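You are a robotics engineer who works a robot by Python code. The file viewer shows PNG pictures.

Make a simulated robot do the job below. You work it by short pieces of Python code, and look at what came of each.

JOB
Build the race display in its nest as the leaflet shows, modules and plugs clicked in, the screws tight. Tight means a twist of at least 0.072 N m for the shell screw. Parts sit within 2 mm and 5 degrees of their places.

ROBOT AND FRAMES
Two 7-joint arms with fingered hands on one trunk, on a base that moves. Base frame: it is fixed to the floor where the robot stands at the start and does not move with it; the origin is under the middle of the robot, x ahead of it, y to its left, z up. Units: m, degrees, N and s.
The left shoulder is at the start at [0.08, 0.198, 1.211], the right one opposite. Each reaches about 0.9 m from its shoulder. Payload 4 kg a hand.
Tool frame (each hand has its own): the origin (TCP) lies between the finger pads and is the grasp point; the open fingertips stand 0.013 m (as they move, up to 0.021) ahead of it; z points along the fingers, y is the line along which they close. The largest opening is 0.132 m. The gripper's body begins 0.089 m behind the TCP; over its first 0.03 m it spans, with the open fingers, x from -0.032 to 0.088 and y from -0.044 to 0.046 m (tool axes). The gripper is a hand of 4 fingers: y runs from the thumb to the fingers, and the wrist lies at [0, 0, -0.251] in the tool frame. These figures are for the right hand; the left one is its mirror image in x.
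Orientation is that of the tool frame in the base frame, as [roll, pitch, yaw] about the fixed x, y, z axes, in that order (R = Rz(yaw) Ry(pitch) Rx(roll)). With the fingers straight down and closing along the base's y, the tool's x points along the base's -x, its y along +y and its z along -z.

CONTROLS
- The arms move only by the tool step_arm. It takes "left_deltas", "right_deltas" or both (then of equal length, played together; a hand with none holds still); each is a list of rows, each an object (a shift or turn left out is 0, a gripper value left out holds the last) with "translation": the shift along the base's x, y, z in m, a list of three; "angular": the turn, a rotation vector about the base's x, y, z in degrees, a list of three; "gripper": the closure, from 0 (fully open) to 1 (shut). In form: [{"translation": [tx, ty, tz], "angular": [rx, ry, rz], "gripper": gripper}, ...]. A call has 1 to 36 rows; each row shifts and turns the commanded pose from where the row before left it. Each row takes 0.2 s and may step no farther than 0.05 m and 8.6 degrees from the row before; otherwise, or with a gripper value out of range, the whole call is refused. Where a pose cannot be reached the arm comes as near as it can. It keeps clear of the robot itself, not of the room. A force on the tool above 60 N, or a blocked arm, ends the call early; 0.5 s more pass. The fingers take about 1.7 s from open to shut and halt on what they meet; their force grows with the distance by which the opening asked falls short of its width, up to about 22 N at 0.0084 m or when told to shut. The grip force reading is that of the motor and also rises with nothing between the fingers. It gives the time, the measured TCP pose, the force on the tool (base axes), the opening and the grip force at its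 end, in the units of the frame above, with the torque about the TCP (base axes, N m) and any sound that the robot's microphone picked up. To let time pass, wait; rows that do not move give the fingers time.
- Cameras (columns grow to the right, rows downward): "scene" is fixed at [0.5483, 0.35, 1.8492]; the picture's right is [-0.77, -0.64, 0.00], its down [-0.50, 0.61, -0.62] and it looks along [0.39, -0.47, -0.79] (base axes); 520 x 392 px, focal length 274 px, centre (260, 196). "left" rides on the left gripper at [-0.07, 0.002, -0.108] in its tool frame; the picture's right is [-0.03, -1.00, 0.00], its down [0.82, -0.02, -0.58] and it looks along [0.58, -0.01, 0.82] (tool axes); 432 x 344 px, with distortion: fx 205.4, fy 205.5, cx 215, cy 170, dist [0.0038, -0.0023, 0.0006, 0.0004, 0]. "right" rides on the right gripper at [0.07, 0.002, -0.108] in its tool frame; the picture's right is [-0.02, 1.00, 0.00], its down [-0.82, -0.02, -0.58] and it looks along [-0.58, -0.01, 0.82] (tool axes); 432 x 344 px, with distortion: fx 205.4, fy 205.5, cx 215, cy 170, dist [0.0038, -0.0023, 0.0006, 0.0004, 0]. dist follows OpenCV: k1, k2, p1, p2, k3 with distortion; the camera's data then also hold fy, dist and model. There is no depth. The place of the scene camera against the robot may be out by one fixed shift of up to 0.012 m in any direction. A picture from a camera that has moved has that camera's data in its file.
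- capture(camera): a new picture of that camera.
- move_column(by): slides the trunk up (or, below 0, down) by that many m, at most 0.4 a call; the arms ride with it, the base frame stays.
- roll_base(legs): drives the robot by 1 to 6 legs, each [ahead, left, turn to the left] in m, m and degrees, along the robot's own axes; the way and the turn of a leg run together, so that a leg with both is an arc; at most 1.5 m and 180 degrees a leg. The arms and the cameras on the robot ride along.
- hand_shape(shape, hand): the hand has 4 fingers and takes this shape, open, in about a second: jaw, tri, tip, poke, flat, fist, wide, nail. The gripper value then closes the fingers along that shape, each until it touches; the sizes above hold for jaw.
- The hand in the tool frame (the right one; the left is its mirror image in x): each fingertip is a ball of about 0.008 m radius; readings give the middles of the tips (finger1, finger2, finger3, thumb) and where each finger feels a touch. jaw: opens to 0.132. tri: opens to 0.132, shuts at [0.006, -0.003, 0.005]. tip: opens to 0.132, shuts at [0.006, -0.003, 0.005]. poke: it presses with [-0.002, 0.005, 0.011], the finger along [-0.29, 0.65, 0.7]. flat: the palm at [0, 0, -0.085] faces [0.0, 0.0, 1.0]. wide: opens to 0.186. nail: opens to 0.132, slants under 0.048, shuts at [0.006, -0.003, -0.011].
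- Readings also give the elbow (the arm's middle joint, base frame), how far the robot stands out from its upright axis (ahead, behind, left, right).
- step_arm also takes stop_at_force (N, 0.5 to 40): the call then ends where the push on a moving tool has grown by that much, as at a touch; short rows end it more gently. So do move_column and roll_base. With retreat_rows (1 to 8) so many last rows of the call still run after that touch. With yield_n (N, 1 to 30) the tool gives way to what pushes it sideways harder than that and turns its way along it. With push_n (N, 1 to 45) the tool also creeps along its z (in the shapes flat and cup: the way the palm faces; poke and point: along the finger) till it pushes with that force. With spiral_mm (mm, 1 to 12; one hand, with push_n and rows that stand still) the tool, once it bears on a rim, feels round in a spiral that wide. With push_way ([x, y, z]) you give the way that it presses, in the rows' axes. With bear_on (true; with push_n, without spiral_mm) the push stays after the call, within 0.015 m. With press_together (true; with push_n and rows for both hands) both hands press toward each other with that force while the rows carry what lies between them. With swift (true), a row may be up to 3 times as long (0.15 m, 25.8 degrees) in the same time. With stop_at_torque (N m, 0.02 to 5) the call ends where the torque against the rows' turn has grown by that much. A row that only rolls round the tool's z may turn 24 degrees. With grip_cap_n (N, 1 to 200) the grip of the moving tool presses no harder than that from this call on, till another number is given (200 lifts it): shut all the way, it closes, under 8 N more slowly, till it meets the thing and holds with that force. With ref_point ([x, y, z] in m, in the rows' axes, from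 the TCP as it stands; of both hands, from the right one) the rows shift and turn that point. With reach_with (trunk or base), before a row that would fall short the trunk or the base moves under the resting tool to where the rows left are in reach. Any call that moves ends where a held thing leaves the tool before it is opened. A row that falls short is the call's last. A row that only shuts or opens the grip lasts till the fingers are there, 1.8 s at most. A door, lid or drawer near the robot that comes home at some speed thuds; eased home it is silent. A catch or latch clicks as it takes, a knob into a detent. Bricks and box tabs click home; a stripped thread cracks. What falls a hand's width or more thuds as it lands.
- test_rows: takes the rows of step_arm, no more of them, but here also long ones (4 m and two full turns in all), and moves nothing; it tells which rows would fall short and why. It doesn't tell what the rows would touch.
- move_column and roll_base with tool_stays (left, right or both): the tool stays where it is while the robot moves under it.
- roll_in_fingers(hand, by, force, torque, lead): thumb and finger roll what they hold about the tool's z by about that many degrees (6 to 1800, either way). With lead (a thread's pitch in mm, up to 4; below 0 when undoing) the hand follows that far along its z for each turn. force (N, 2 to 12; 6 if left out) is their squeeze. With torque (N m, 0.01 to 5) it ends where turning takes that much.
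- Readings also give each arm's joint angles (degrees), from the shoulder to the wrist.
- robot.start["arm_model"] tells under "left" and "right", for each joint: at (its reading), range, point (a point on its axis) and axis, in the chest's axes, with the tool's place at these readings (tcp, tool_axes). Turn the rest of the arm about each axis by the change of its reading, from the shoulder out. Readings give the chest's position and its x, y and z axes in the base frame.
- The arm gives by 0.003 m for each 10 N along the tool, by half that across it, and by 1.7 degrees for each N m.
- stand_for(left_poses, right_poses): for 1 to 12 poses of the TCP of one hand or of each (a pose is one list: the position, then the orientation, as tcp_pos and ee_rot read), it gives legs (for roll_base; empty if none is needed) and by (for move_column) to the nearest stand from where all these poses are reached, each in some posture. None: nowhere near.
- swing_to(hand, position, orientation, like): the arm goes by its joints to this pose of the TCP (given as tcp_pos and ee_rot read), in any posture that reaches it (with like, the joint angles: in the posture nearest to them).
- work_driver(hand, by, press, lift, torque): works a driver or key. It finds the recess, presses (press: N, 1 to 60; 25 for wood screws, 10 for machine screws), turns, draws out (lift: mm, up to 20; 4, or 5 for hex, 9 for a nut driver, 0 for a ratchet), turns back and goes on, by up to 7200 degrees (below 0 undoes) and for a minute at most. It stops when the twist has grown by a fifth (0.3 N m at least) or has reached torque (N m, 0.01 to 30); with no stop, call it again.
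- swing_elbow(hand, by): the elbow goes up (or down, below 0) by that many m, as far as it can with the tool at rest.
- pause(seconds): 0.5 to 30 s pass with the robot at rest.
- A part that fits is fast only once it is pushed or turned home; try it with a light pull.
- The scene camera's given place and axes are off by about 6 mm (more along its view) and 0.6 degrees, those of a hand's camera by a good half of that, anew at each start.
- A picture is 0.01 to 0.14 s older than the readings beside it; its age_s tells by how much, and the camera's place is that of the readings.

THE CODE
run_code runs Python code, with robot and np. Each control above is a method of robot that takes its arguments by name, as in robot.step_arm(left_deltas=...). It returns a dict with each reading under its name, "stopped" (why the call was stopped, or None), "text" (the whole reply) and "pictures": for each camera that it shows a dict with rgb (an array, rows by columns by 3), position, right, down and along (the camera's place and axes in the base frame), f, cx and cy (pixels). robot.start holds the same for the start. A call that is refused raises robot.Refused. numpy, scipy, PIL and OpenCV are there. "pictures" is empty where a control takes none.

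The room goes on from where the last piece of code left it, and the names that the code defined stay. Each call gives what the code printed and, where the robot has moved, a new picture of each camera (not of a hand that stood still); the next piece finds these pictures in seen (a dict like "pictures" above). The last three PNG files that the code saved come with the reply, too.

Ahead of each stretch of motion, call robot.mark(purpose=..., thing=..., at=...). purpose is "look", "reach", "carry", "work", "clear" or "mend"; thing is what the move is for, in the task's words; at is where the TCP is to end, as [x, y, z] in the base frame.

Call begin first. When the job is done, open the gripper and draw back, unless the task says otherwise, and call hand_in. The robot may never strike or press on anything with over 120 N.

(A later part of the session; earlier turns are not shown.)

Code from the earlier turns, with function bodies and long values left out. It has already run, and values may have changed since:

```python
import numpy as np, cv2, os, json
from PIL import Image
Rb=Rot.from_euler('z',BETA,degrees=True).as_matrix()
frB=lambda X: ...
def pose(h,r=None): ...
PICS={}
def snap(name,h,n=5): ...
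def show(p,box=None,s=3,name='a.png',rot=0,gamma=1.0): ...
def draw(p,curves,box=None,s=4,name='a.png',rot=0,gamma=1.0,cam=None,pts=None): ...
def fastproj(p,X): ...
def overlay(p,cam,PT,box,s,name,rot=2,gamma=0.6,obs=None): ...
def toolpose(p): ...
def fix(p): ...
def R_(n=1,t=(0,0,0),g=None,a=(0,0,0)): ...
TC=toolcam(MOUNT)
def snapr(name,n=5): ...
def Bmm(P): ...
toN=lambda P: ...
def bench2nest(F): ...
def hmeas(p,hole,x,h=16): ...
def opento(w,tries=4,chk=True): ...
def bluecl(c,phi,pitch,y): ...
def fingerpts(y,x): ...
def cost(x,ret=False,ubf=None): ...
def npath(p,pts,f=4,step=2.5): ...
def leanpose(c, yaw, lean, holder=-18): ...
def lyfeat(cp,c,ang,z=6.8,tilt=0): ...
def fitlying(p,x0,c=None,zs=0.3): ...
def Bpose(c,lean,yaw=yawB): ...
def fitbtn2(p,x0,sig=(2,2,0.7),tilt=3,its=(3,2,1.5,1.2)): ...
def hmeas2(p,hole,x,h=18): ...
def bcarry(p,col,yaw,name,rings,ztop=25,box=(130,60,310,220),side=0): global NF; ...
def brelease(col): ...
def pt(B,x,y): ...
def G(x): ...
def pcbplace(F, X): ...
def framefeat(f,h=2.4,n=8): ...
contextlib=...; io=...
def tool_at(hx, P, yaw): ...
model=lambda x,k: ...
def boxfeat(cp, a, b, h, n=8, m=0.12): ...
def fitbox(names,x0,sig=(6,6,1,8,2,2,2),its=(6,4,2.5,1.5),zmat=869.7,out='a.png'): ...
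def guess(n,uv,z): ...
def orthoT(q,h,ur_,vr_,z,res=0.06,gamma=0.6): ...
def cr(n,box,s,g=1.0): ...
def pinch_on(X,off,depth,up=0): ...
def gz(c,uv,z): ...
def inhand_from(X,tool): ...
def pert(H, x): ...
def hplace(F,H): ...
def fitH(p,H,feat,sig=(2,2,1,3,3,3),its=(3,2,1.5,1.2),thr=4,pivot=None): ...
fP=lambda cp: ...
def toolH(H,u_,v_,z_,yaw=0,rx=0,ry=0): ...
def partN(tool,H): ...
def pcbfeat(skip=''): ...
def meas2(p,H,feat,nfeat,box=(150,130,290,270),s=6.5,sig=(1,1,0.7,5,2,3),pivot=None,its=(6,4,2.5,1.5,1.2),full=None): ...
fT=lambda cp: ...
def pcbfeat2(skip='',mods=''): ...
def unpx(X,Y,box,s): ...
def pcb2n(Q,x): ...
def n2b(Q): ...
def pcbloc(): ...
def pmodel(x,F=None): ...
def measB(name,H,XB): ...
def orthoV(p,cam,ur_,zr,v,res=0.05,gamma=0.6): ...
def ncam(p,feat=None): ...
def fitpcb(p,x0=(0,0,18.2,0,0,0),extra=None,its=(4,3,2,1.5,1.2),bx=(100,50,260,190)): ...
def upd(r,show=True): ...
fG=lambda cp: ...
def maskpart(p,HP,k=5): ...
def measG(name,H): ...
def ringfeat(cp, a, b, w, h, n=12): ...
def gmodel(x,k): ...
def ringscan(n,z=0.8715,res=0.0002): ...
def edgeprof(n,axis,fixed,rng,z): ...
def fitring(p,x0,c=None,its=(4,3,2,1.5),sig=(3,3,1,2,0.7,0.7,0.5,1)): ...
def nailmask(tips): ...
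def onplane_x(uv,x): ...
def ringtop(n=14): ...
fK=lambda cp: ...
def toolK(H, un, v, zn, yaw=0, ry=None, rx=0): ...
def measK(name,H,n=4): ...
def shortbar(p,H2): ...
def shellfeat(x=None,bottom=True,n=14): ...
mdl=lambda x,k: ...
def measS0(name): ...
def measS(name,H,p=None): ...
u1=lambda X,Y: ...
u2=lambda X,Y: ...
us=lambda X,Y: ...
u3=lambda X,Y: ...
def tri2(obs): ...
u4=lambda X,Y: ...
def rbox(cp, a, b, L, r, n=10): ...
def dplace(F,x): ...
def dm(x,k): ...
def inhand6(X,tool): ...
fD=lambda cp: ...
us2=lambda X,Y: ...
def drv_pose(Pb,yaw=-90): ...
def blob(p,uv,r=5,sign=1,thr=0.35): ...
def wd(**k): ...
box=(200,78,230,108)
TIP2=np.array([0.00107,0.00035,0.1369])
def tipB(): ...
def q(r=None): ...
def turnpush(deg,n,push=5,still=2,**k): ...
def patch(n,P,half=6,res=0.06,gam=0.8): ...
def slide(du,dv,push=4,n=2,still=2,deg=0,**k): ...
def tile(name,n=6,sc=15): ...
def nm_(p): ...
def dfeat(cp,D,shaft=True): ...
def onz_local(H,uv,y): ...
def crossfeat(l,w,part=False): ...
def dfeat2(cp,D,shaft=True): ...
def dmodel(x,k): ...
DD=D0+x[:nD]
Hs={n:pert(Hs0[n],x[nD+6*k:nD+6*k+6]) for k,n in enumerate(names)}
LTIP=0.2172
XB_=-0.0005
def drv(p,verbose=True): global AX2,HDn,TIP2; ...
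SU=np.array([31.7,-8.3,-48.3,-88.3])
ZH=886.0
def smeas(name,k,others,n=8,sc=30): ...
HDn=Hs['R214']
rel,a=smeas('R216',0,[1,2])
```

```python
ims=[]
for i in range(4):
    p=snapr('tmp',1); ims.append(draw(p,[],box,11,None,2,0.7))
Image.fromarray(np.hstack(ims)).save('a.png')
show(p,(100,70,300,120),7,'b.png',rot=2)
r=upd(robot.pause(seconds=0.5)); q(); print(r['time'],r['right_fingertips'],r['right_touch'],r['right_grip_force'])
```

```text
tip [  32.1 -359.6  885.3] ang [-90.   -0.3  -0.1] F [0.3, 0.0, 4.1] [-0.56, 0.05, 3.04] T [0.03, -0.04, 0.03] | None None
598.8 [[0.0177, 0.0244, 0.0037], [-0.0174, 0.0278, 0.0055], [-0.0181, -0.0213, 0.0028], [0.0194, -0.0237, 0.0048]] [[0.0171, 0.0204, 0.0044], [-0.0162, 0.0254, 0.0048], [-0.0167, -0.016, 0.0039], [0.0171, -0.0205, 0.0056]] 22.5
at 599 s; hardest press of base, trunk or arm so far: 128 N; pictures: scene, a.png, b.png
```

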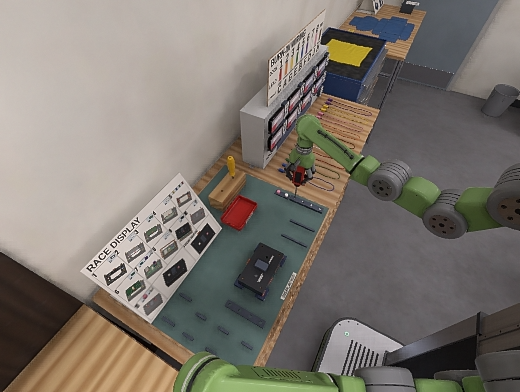

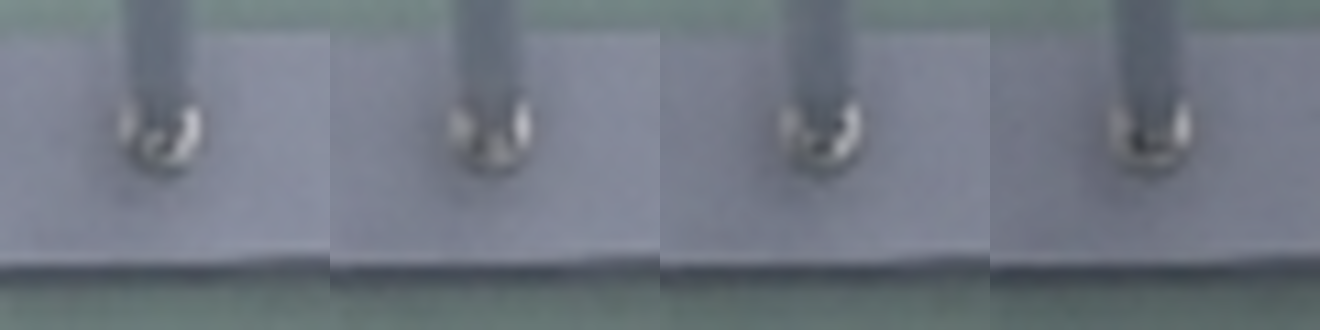

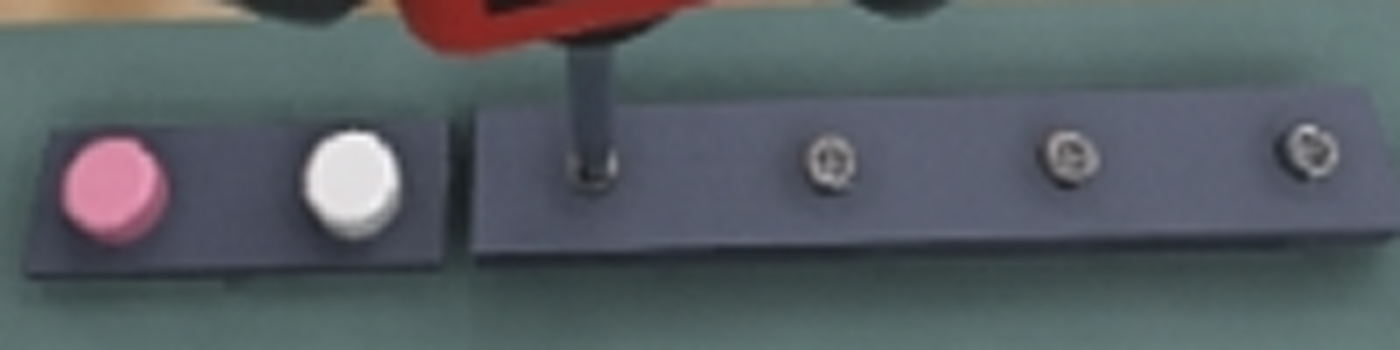

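```python
robot.mark(purpose='carry',thing='shell screw',at=[float(x) for x in pose('right')[0]+np.array([0,0,0.008])])
r=upd(robot.step_arm(right_deltas=R_(3,[0,0,0.0008])+R_(1)+R_(5,[0,0,0.0012]))); q()
rel,a=smeas('R217',0,[1,2]); Image.fromarray(a).save('a.png')
show(PICS['R217'],(100,70,300,120),7,'b.png',rot=2)
```

```text
tip [  32.3 -359.4  892. ] ang [-90.1  -0.3   0. ] F [0.3, -0.6, -2.6] None T [0.03, 0.0, 0.02] | None None
   in hand: top [  1.2   2.4 -80.6] tip [  3.5   0.9 136.5] twist 11.3
   screws off [[1.0, 1.3], [1.3, 1.0]] tip rel [-0.8 -0.4  6.3] axis tilt u,v [-0.4  0.5]
at 602 s; hardest press of base, trunk or arm so far: 128 N; pictures: scene, right, a.png, b.png
```

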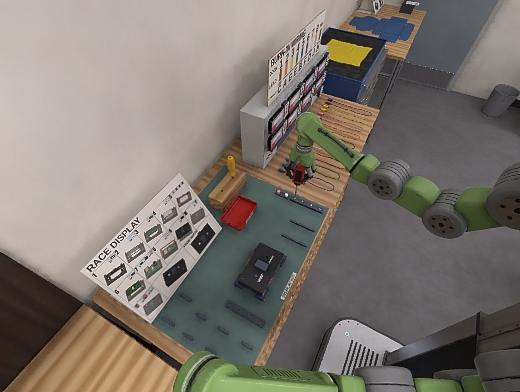

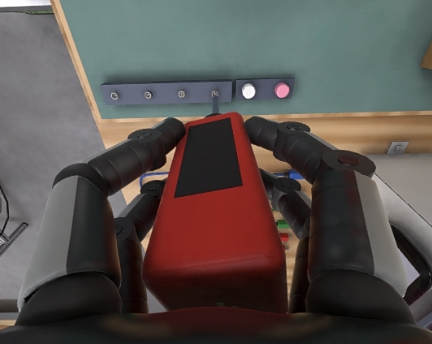

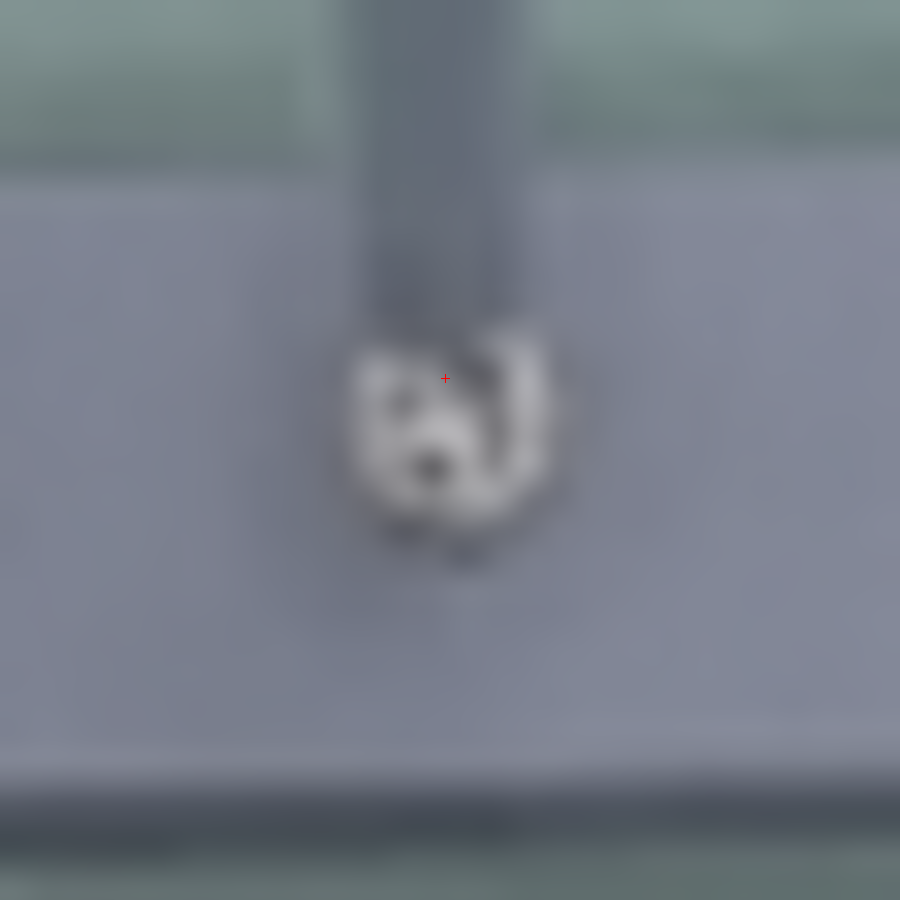

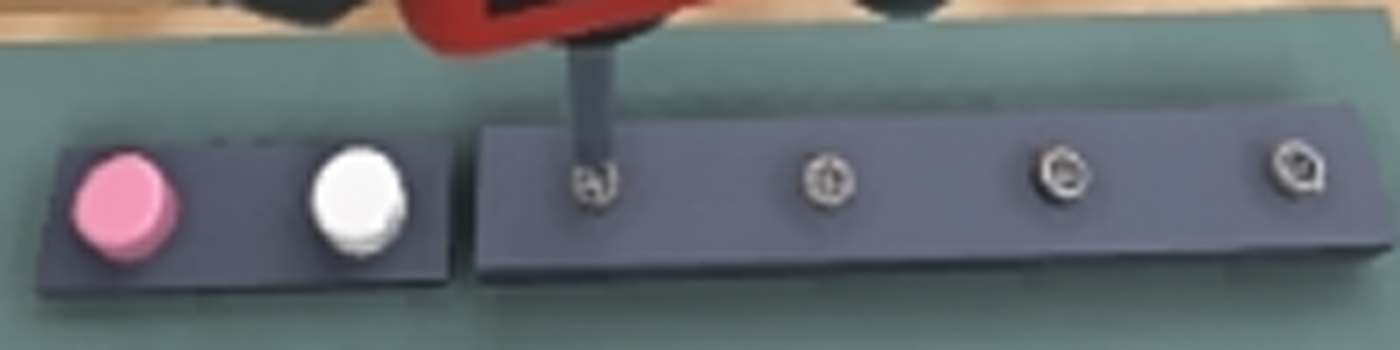

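```python
robot.mark(purpose='mend',thing='shell screw',at=[float(x) for x in pose('right')[0]+Rb@np.array([0.003,0,-0.006])])
r=upd(robot.step_arm(right_deltas=R_(2,[0.0016,0.0002,-0.0005])+R_(1)+R_(14,[0,0,-0.0007]),stop_at_force=1.5)); q()
rel,a=smeas('R218',0,[1,2]); Image.fromarray(a).save('a.png')
```

```text
STOPPED: stopped in row 9 (right hand): the force on the tool changed by as much as was asked; the commanded pose now lies on the row's line, as far along as the tool got
tip [  35.  -360.4  889.1] ang [-90.   -0.3   0. ] F [0.0, -0.4, -2.4] None T [0.0, 0.01, -0.01] | stopped in row 9 (right hand): the force on the tool changed by as much as was asked; the commanded pose now lies on the row's line, as far along as the tool got None
   in hand: top [  1.1   2.3 -80.6] tip [  3.5   1.1 136.6] twist 11.4
   screws off [[2.0, -0.5], [1.7, -0.6]] tip rel [2.6 0.4 3.2] axis tilt u,v [-0.3  0.5]
at 604 s; hardest press of base, trunk or arm so far: 128 N; pictures: scene, right, a.png
```

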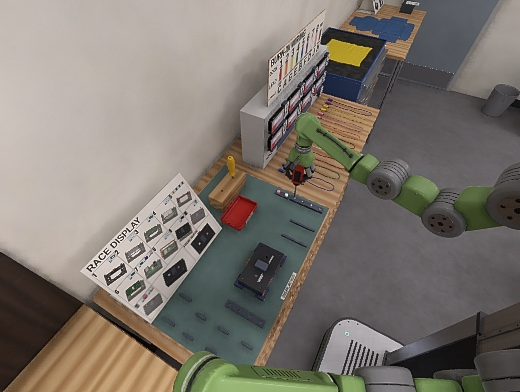

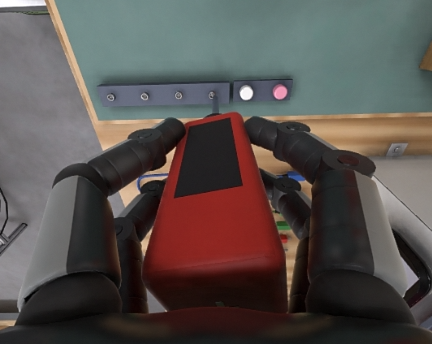

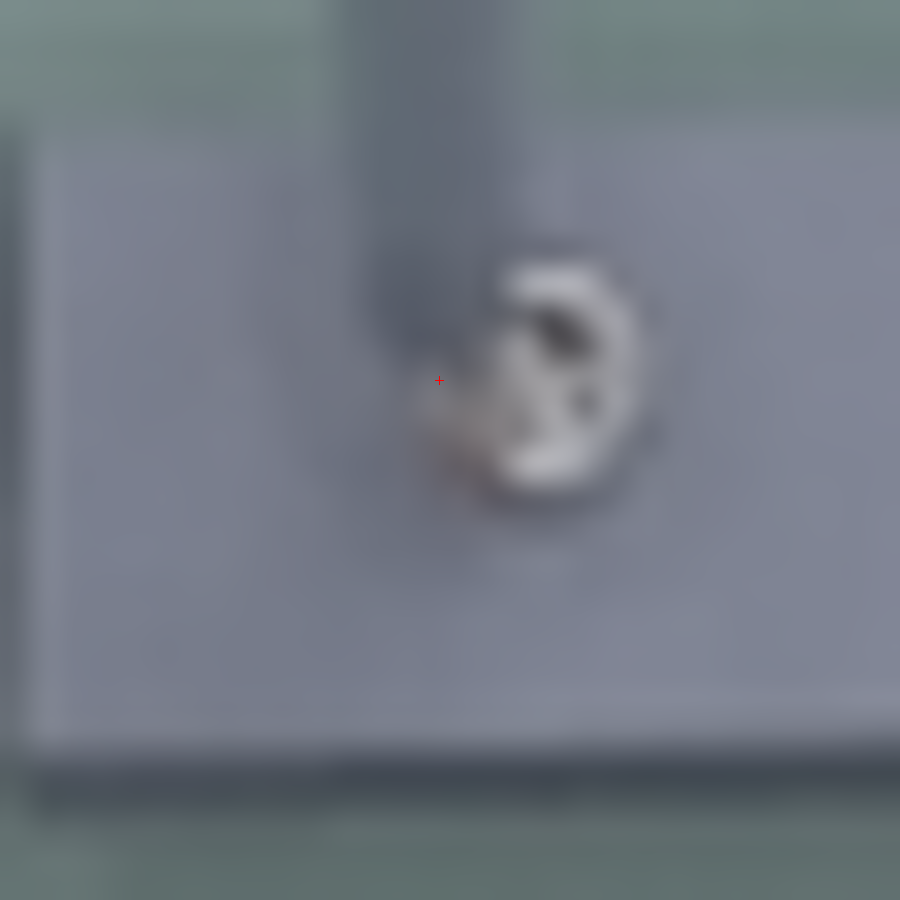

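```python
r=slide(0,0,3,1,4)
rel,a=smeas('R219',0,[1,2],4); Image.fromarray(a).save('a.png')
```

```text
tip [  35.  -360.5  889.1] ang [-90.   -0.3  -0.1] F [0.7, 0.5, 0.1] [-0.24, -0.08, -0.22] T [-0.01, -0.05, 0.0] | None None
   in hand: top [  1.3   2.3 -80.6] tip [  3.2   1.2 136.5] twist 11.4
   screws off [[1.8, -0.8], [1.8, -0.8]] tip rel [2.6 0.4 3.2] axis tilt u,v [-0.2  0.4]
at 605 s; hardest press of base, trunk or arm so far: 128 N; pictures: scene, a.png
```

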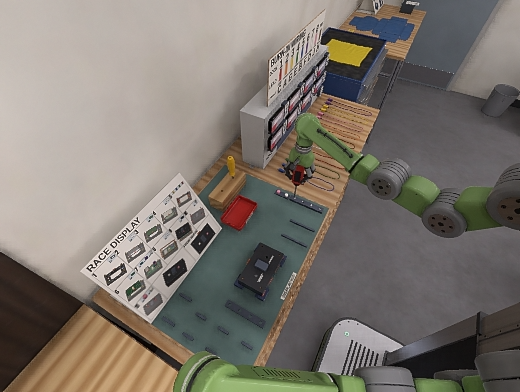

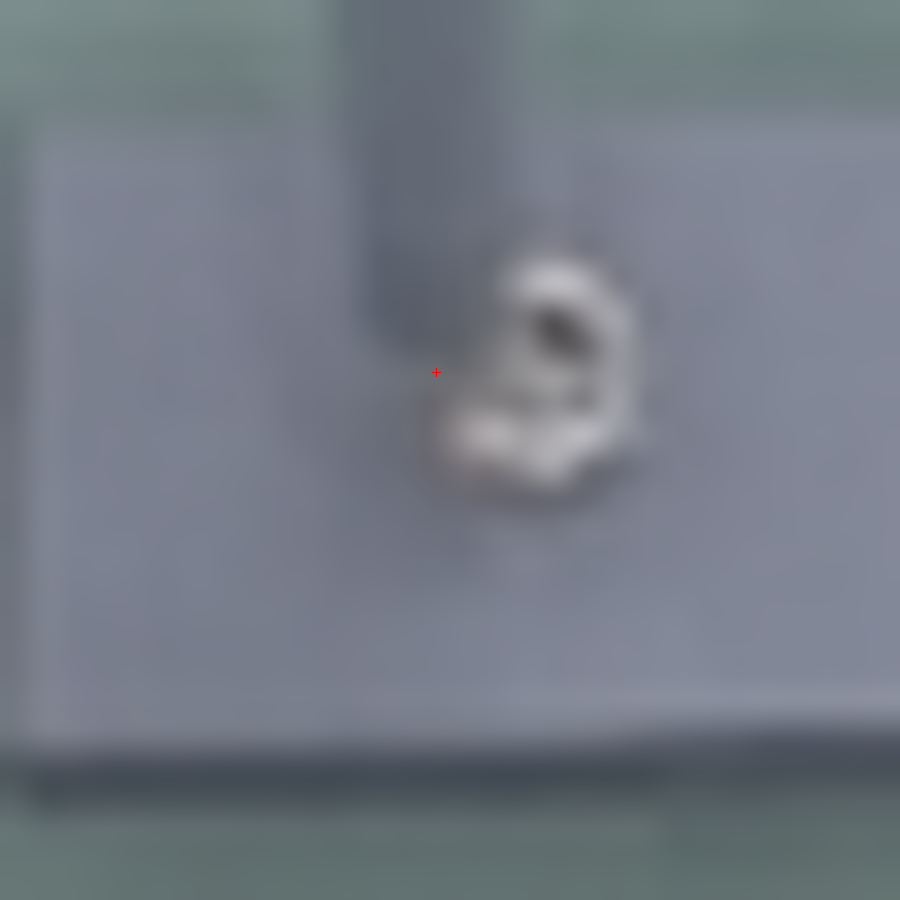

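```python
ns=['R212_0','R212_1','R212_2','R213_0','R213_1','R213_2']
r1=[draw(PICS[n],[],(206,86,224,104),12,None,2,0.7) for n in ns]
r2=[draw(PICS[n],[],(171,89,189,107),12,None,2,0.7) for n in ns]
r3=[draw(PICS[n],[],(203,98,227,122),9,None,2,0.5) for n in ns]
Image.fromarray(np.vstack([np.hstack(r1),np.hstack(r2),np.hstack(r3)])).save('a.png')
S=snap('S219','scene',8); show(S,(280,160,320,205),22,'b.png',gamma=0.7)
```

```text
at 605 s; hardest press of base, trunk or arm so far: 128 N; pictures: a.png, b.png
```

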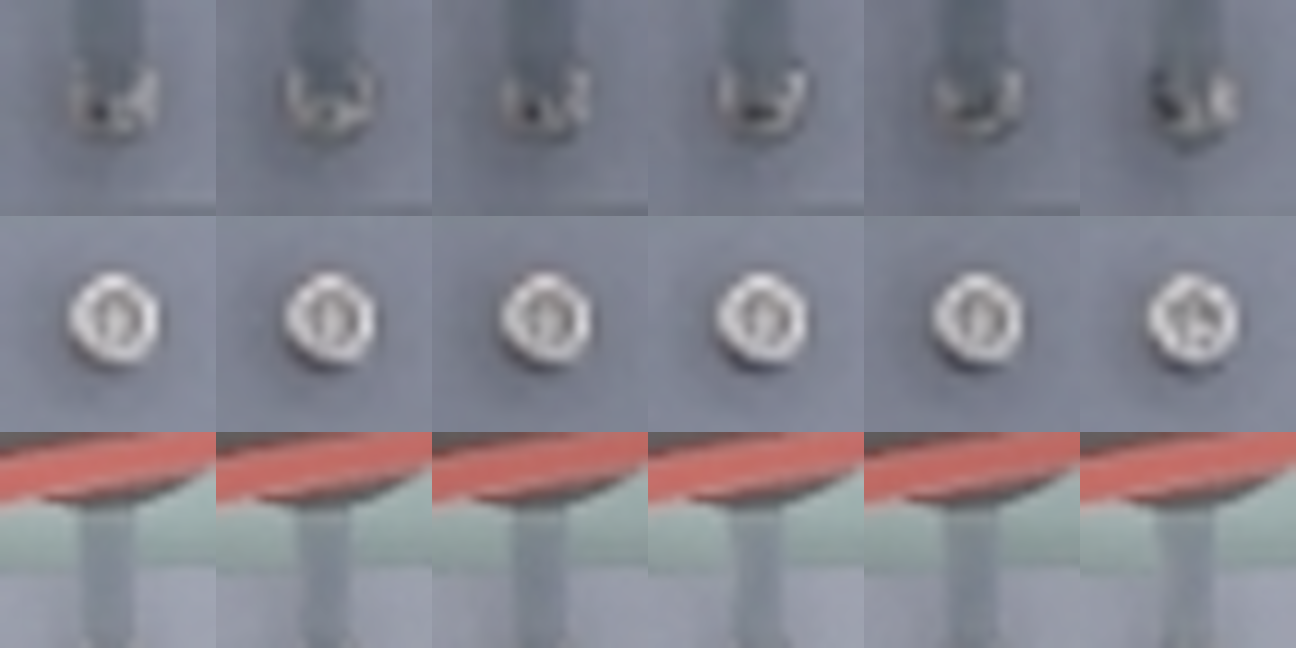

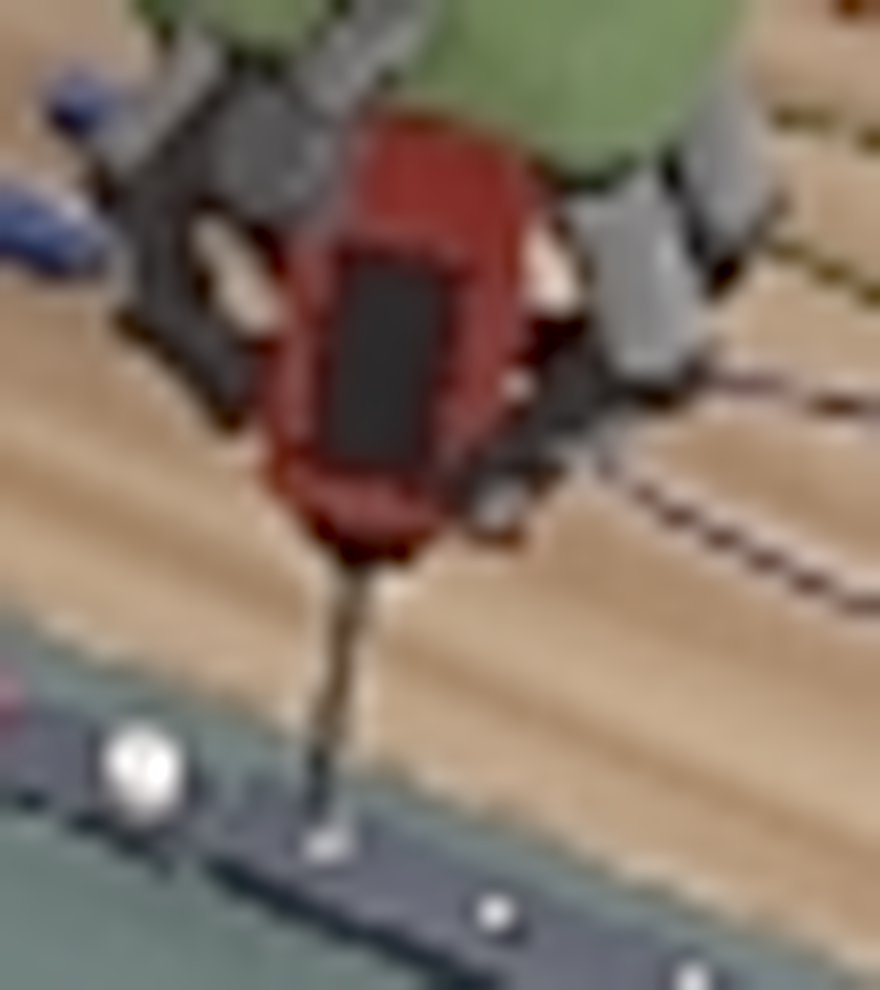

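```python
d=np.array([-40-2.6-0.3,-0.3,6.0])
robot.mark(purpose='reach',thing='shell screw',at=[float(x) for x in pose('right')[0]+Rb@d/1000])
r=upd(robot.step_arm(right_deltas=R_(1,[0,0,0.005])+R_(1,[d[0]*0.2e-3,0,0.003])+R_(1,[d[0]*0.35e-3,d[1]*0.5e-3,0.001])+R_(1,[d[0]*0.3e-3,d[1]*0.5e-3,-0.001])+R_(1,[d[0]*0.15e-3,0,-0.002]))); q()
rel,a=smeas('R220',1,[0,2,3]); Image.fromarray(a).save('a.png')
```

```text
tip [  -8.5 -360.6  893.9] ang [-90.   -0.2  -0.3] F [-0.6, -0.8, -3.3] None T [-0.01, -0.01, 0.04] | None None
   in hand: top [  1.2   2.4 -80.6] tip [  3.5   0.9 136.5] twist 11.4
   screws off [[-0.3, -1.3], [1.5, -0.1], [1.8, -0.3]] tip rel [-0.8  0.2  8.1] axis tilt u,v [-0.1  0.4]
at 607 s; hardest press of base, trunk or arm so far: 128 N; pictures: scene, right, a.png
```

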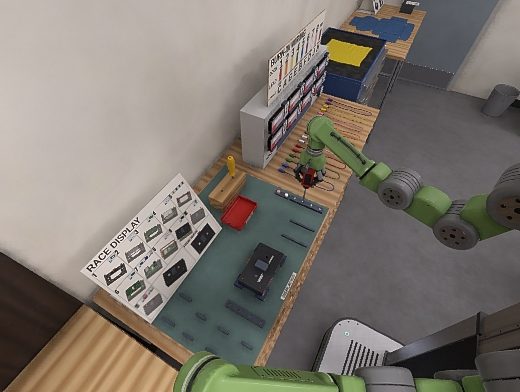

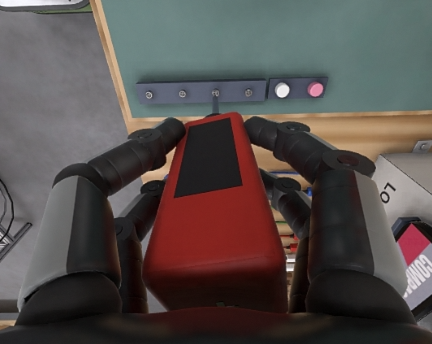

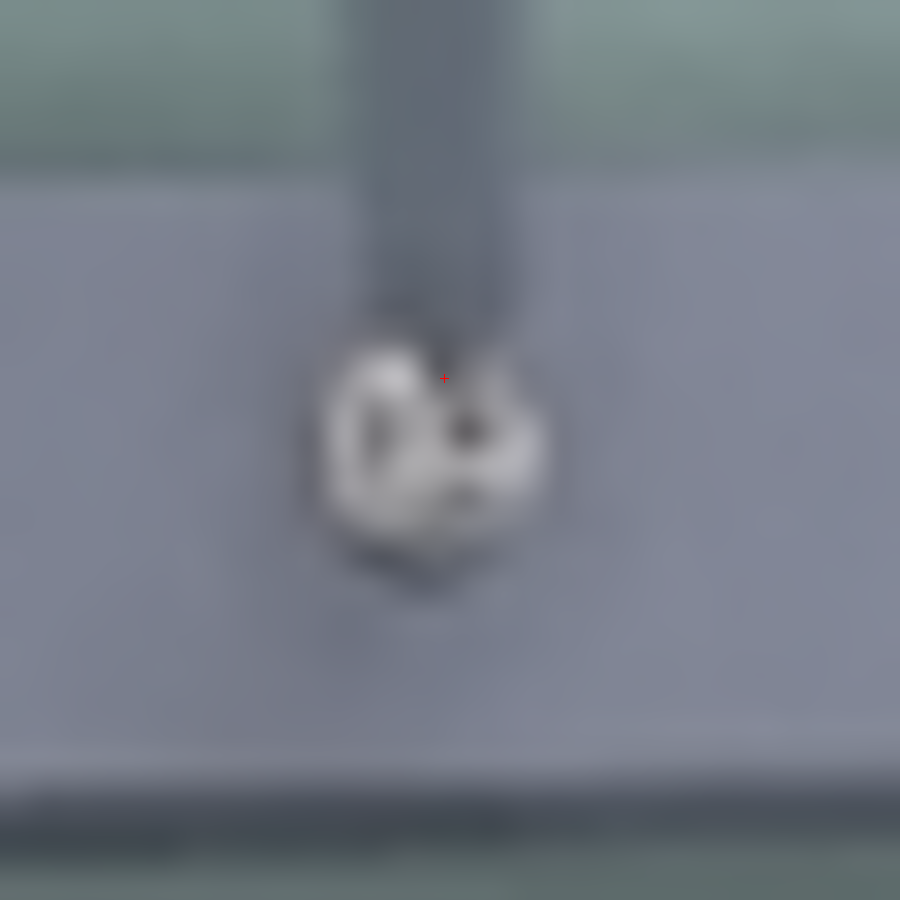

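```python
robot.mark(purpose='reach',thing='shell screw',at=[float(x) for x in pose('right')[0]+np.array([0,0,-0.008])])
r=wd(by=720,press=4,lift=20); print(r['right_fingertips'])
p=snapr('R221',8); drv(p); t,R=toolpose(p); print('tip',Bmm(t+R@TIP2))
draw(p,[fastproj(TC,TIP2[None])],(185,70,245,130),14,'a.png',2,0.7);
S=snap('S221','scene',8); show(S,(275,165,335,215),16,'b.png',gamma=0.7)
```

```text
STOPPED: the bit has found no recess
right B [-0.0092 -0.3602  1.0234] yaw,tx,ty [-115.4   -0.4    0.8] F [-0.5, 0.0, -3.6] T [0.0, -0.02, 0.01] open 0.0319 grip 22.4 q [16.6, 15.5, 67.2, 18.0, 44.0, -126.1, 53.1]
  > right_touch: [[0.0171, 0.0158, 0.0021], [-0.0161, 0.0235, 0.0051], [-0.0167, -0.0166, 0.0042], [0.0144, -0.0164, 0.0033]]
  > hardest press of base, trunk or arm so far: 128 N
  > stops so far: 3
  > turned: 0.0
  > stopped: the bit has found no recess
[[0.0187, 0.0207, 0.0027], [-0.0174, 0.0278, 0.0055], [-0.0181, -0.0213, 0.0028], [0.0192, -0.0183, 0.0026]]
   in hand: top [  2.7   1.2 -80.8] tip [  1.6  -0.3 136.4] twist 8.3
tip [  -9.772  -359.3055  887.4417]
at 698 s; hardest press of base, trunk or arm so far: 128 N; pictures: scene, right, a.png, b.png
```

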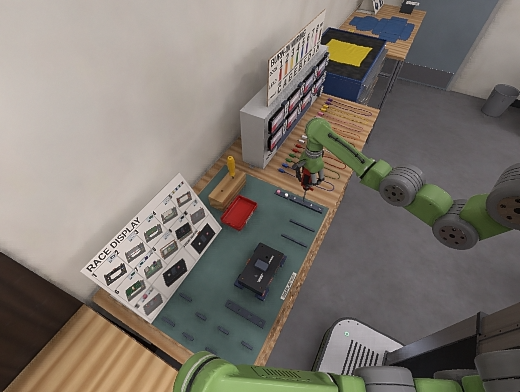

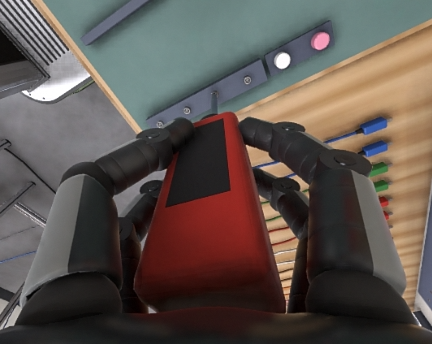

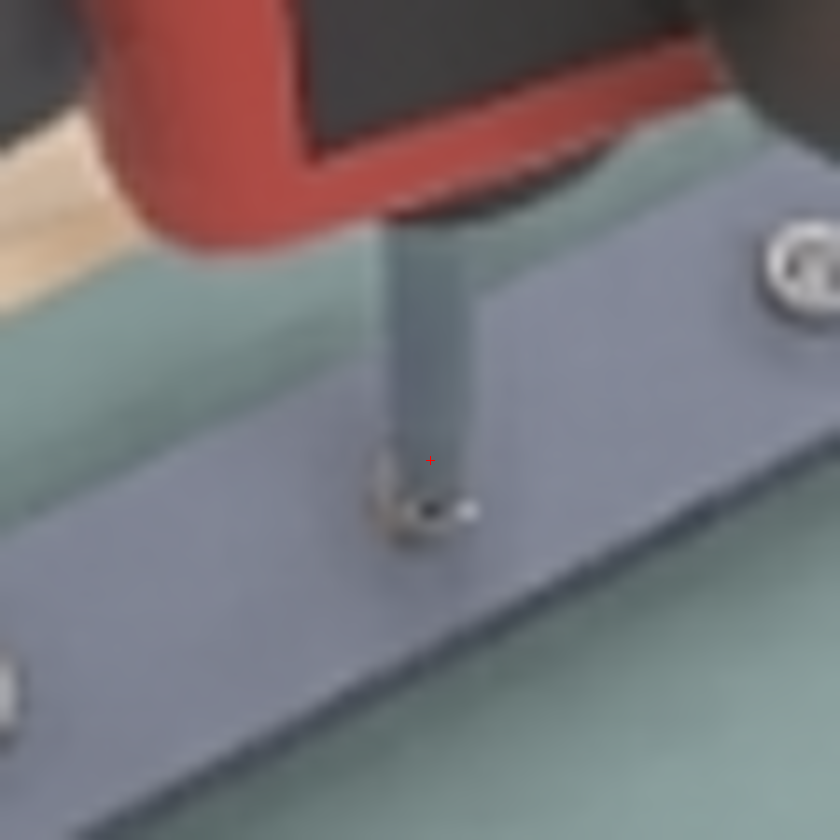

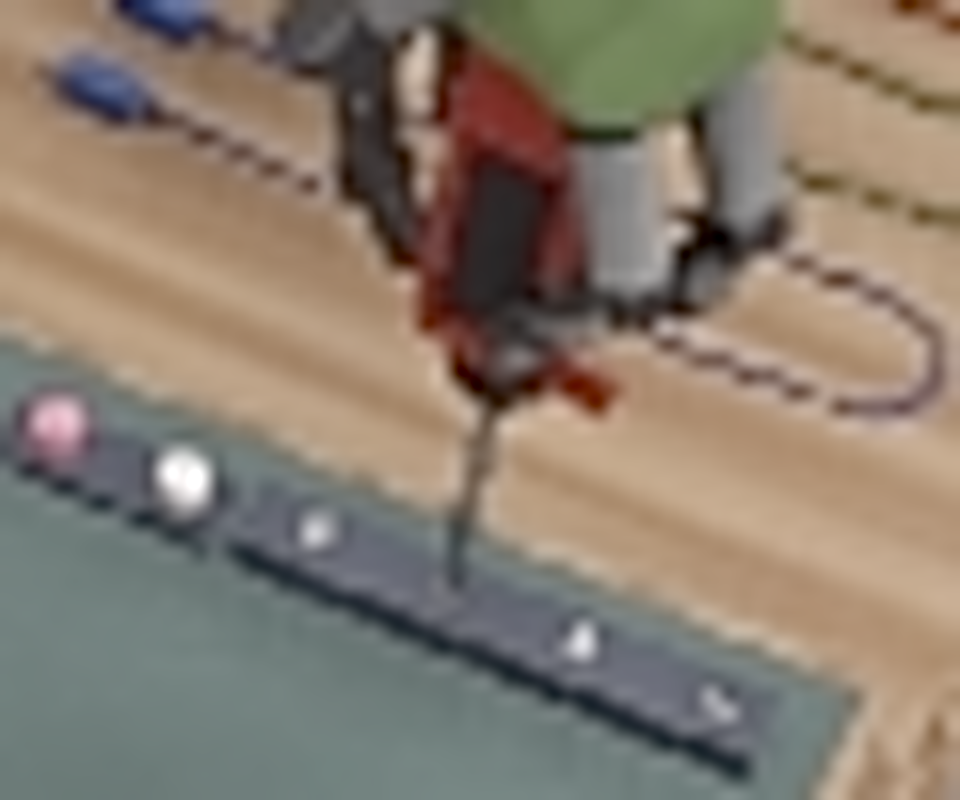

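```python
p=snapr('R222',12)
best=None
for tw in (6,9,12,15):
    H_=pert(Hs['R214'],[0,0,0,0,0,tw])
    cp=(TC['position']-H_[0])@H_[1]*1000
    with contextlib.redirect_stdout(io.StringIO()):
        H_,F_,o=fitH(nm_(p),H_,dfeat2(cp,DD),sig=(3,3,3,4,4,6),its=(7,5,3,2))
        cp=(TC['position']-H_[0])@H_[1]*1000
        H_,F_,o=fitH(nm_(p),H_,dfeat2(cp,DD),sig=(3,3,3,4,4,6),its=(2,1.5,1.2))
    print(tw,o[2].sum(),(H_[0]*1000).round(1),((H_[0]+H_[1]@[0,0,-LTIP])*1000).round(1),np.degrees(np.arctan2(H_[1][0,0],H_[1][1,0])).round(1))
    if best is None or o[2].sum()>best[0]: best=(o[2].sum(),H_,F_,o)
HDn=best[1]; drv(p)
overlay(p,TC,best[2],(125,80,300,320),5,'a.png',obs=best[3])
draw(p,[fastproj(TC,TIP2[None])],box,30,'b.png',2,0.7);
t,R=toolpose(p); print('tip',Bmm(t+R@TIP2))
```

```text
6 99 [ -1.1   0.6 -81.3] [  5.7  -0.2 135.8] 17.8
9 99 [ -1.1   0.6 -81.3] [  5.7  -0.2 135.8] 17.8
12 99 [ -1.1   0.6 -81.3] [  5.7  -0.2 135.8] 17.8
15 99 [ -1.1   0.6 -81.3] [  5.7  -0.2 135.8] 17.8
   in hand: top [ -1.1   0.6 -81.3] tip [  5.2  -0.2 135.8] twist 17.8
tip [  -8.1858 -356.0811  887.954 ]
at 698 s; hardest press of base, trunk or arm so far: 128 N; pictures: a.png, b.png
```

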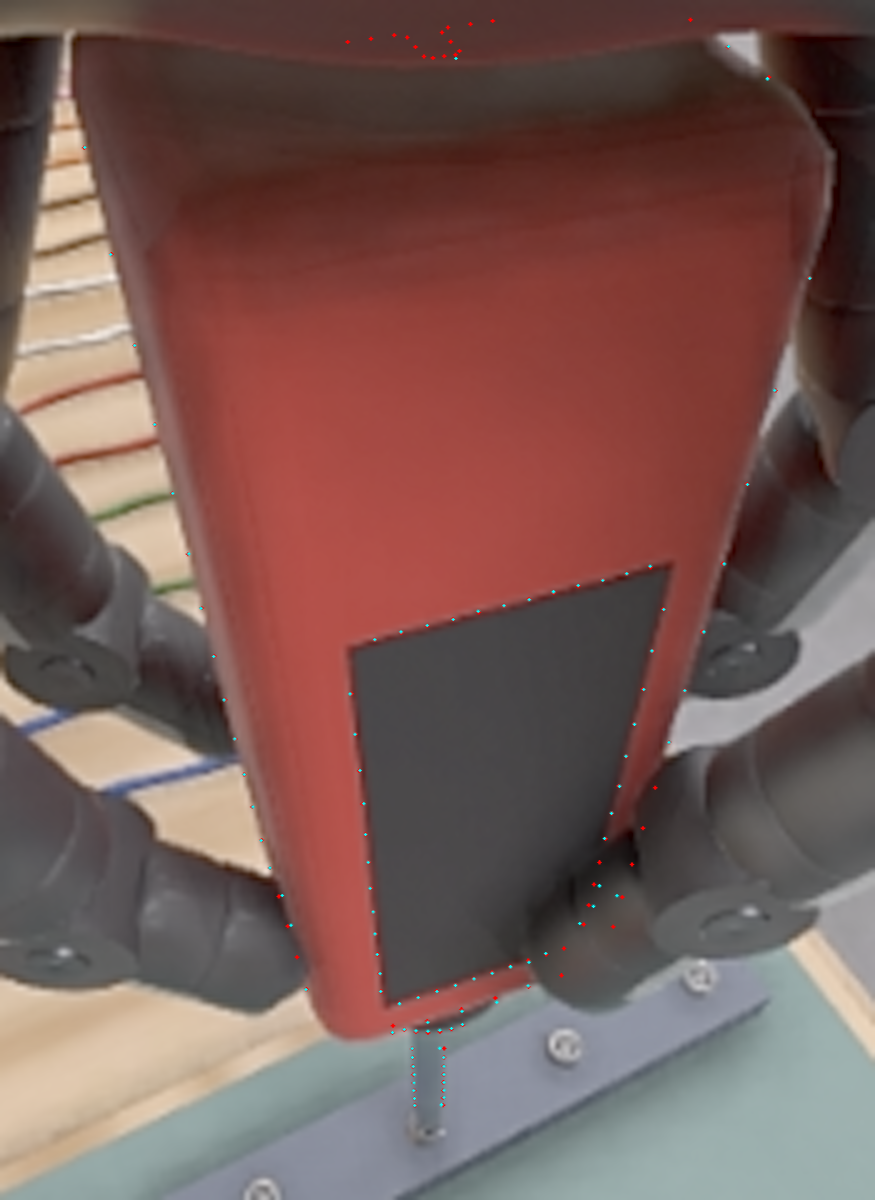

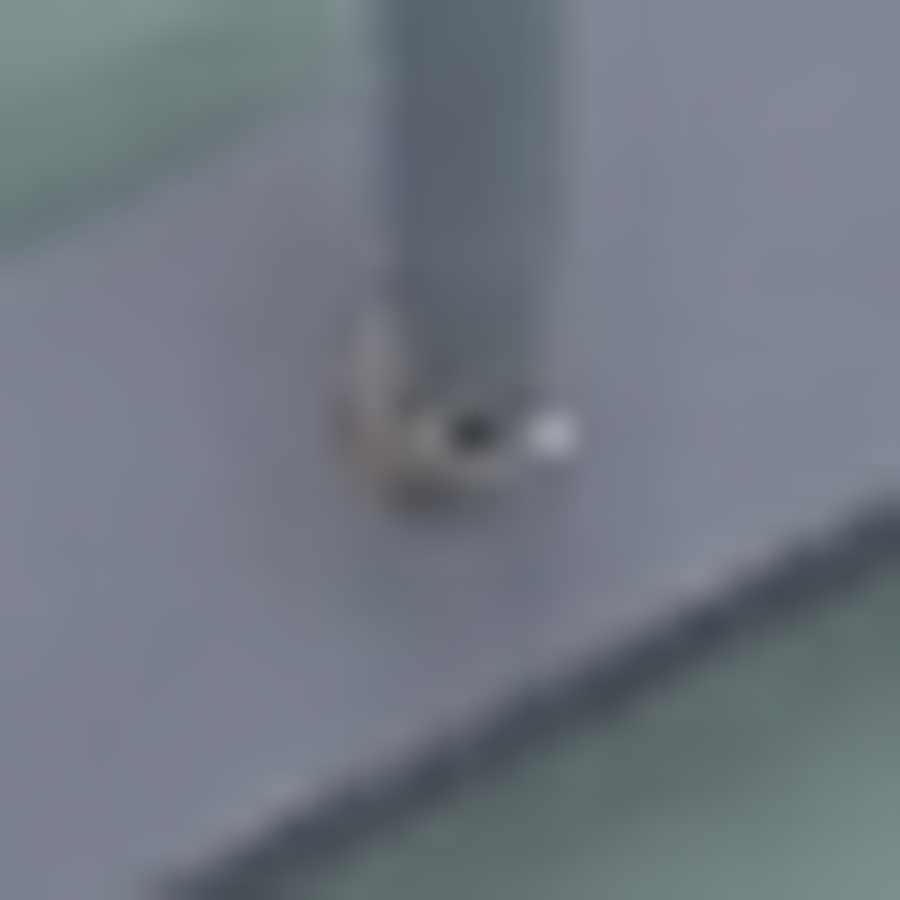

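```python
rel,a=smeas('R222',1,[0,2,3],0)
print(guess('R222',unpx(462,400,box,30),0.886))
show(PICS['R222'],(135,15,345,135),6,'a.png',rot=2)
```

```text
in hand: top [ -1.1   0.6 -81.3] tip [  5.2  -0.2 135.8] twist 17.8
   screws off [[-0.5, -0.1], [1.3, 0.7], [1.9, 0.2]] tip rel [-0.8  3.9  2. ] axis tilt u,v [-0.2  1.3]
[  -8.3078 -357.3543  886.    ]
at 698 s; hardest press of base, trunk or arm so far: 128 N; pictures: a.png
```

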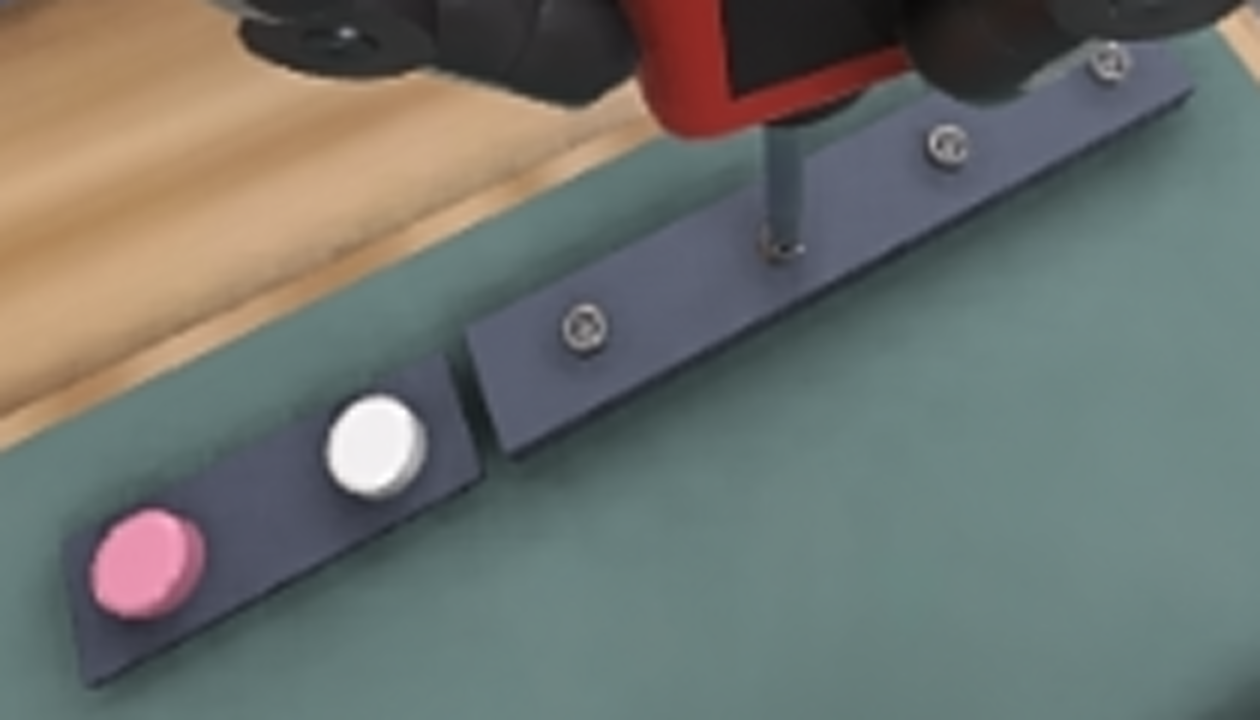

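```python
robot.mark(purpose='mend',thing='shell screw',at=[float(x) for x in pose('right')[0]+Rb@np.array([0,-0.003,-0.001])])
r=upd(robot.step_arm(right_deltas=R_(3,[0.0001,-0.001,-0.0002])+R_(1))); q()
r=slide(0,0,3.5,1,3)
rel,a=smeas('R223',1,[2,3],6); Image.fromarray(a).save('b.png')
show(PICS['R223'],(135,15,345,135),6,'a.png',rot=2)
```

```text
tip [  -9.8 -360.5  888.6] ang [-115.4   -0.4    0.8] F [1.0, 0.1, -2.5] None T [0.03, 0.01, -0.02] | None None
tip [  -8.4 -359.9  884.7] ang [-115.4   -0.5    0.7] F [-0.1, 0.0, 0.0] [0.23, 0.17, -1.96] T [-0.04, 0.01, 0.0] | None None
   in hand: top [ -1.2   0.6 -81.5] tip [  5.5  -0.2 135.6] twist 17.8
   screws off [[1.6, 0.4], [2.2, -0.8]] tip rel [-1.5  1.4 -0.7] axis tilt u,v [-0.   1.4]
at 700 s; hardest press of base, trunk or arm so far: 128 N; pictures: scene, b.png, a.png
```

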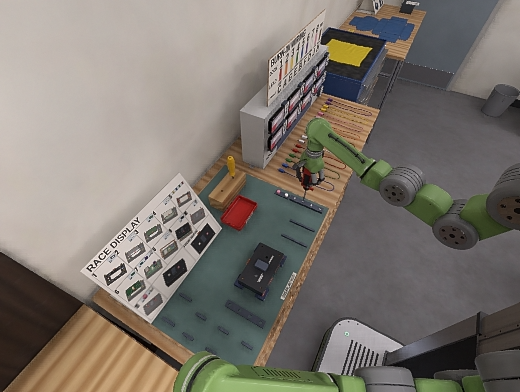

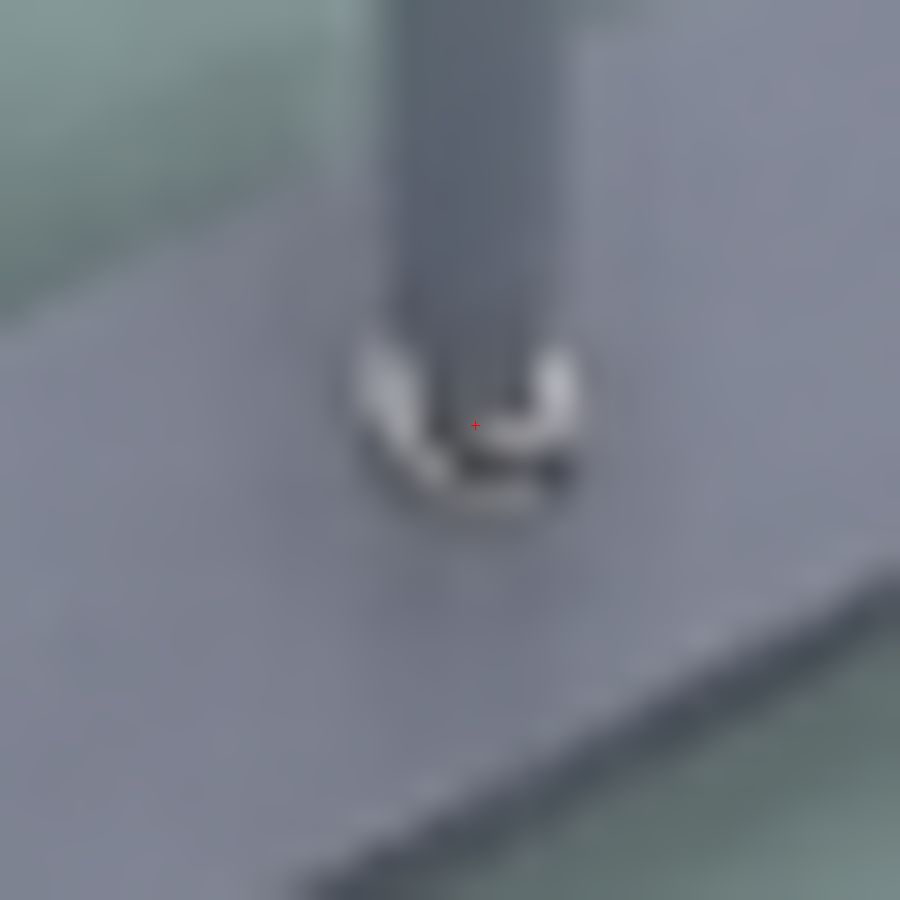

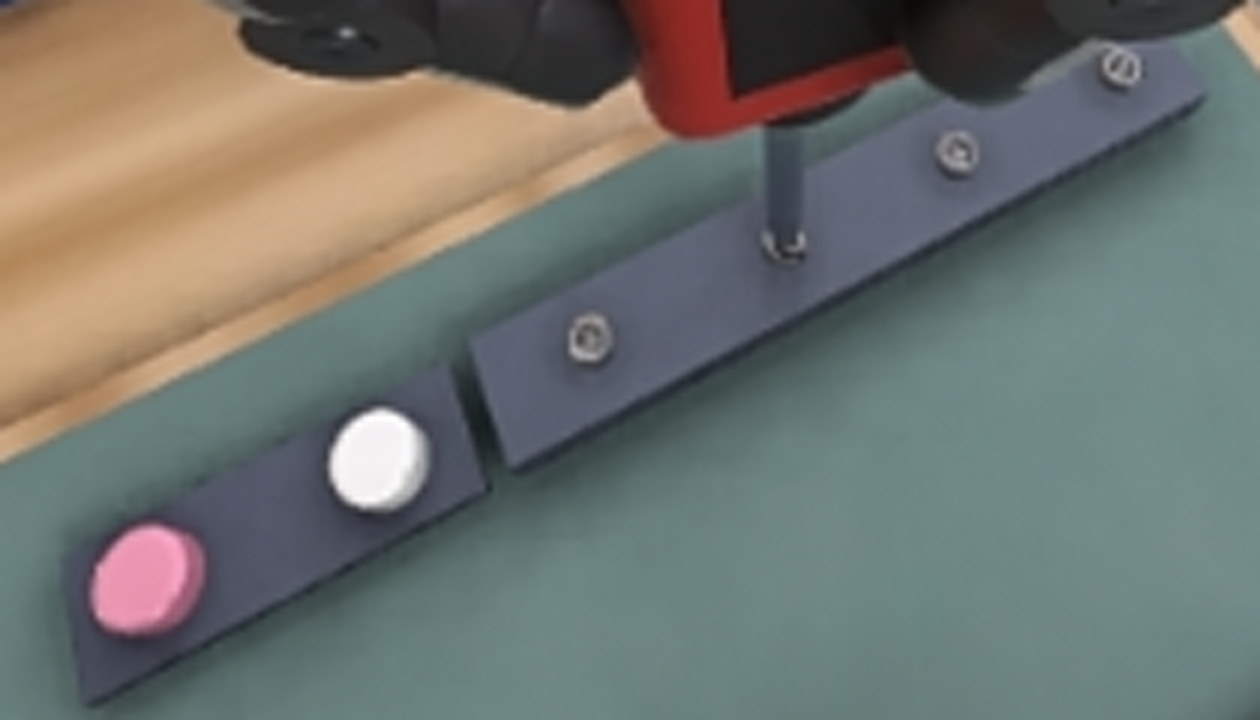

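```python
robot.mark(purpose='carry',thing='shell screw',at=[float(x) for x in pose('right')[0]+np.array([0,0,0.01])])
ims=[]
for i,(du,dz) in enumerate([(1.5,1.2),(0.5,1.5),(0,2),(0,4)]):
    r=upd(robot.step_arm(right_deltas=R_(2,[du/2000,0,dz/2000])+R_(4))); q()
    rel,a=smeas('R224_%d'%i,1,[2,3],4,11); ims.append(a)
Image.fromarray(np.hstack(ims)).save('b.png')
show(PICS['R224_3'],(135,15,345,135),6,'a.png',rot=2)
```

```text
tip [  -9.5 -359.1  886.1] ang [-115.4   -0.4    0.8] F [-0.5, 0.3, -0.5] [-0.01, 0.13, -0.2] T [-0.02, 0.03, 0.02] | None None
   in hand: top [ -1.4   0.8 -81.3] tip [  5.6  -0.5 135.7] twist 17.8
   screws off [[0.3, 0.2], [0.8, -1.5]] tip rel [-0.6  1.6  0.5] axis tilt u,v [-0.2  1.5]
tip [  -9.3 -359.1  886.1] ang [-115.4   -0.4    0.8] F [0.0, -0.5, -3.2] [-0.04, 0.02, -2.67] T [0.04, -0.01, 0.02] | None None
   in hand: top [ -1.3   0.7 -81.2] tip [  5.6  -0.4 135.8] twist 17.9
   screws off [[0.8, -0.1], [0.9, -1.4]] tip rel [-0.4  1.4  0.6] axis tilt u,v [-0.1  1.5]
tip [  -8.2 -360.6  888.4] ang [-115.4   -0.4    0.8] F [0.8, 0.0, -2.2] [-0.04, 0.15, -3.34] T [0.03, 0.01, 0.0] | None None
   in hand: top [ -1.4   0.6 -81.2] tip [  5.6  -0.3 135.8] twist 17.9
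   screws off [[1.1, -1.5], [1.4, -2.7]] tip rel [-0.1  1.8  2.8] axis tilt u,v [-0.1  1.5]
tip [  -8.1 -360.   892.4] ang [-115.4   -0.4    0.8] F [0.6, 0.1, -3.4] [0.24, -0.01, -3.29] T [0.02, -0.03, 0.03] | None None
   in hand: top [ -1.4   0.6 -81.2] tip [  5.6  -0.3 135.9] twist 17.9
   screws off [[1.2, -0.2], [0.8, -1.4]] tip rel [0.5 1.3 6.6] axis tilt u,v [-0.1  1.6]
at 705 s; hardest press of base, trunk or arm so far: 128 N; pictures: scene, right, b.png, a.png
```

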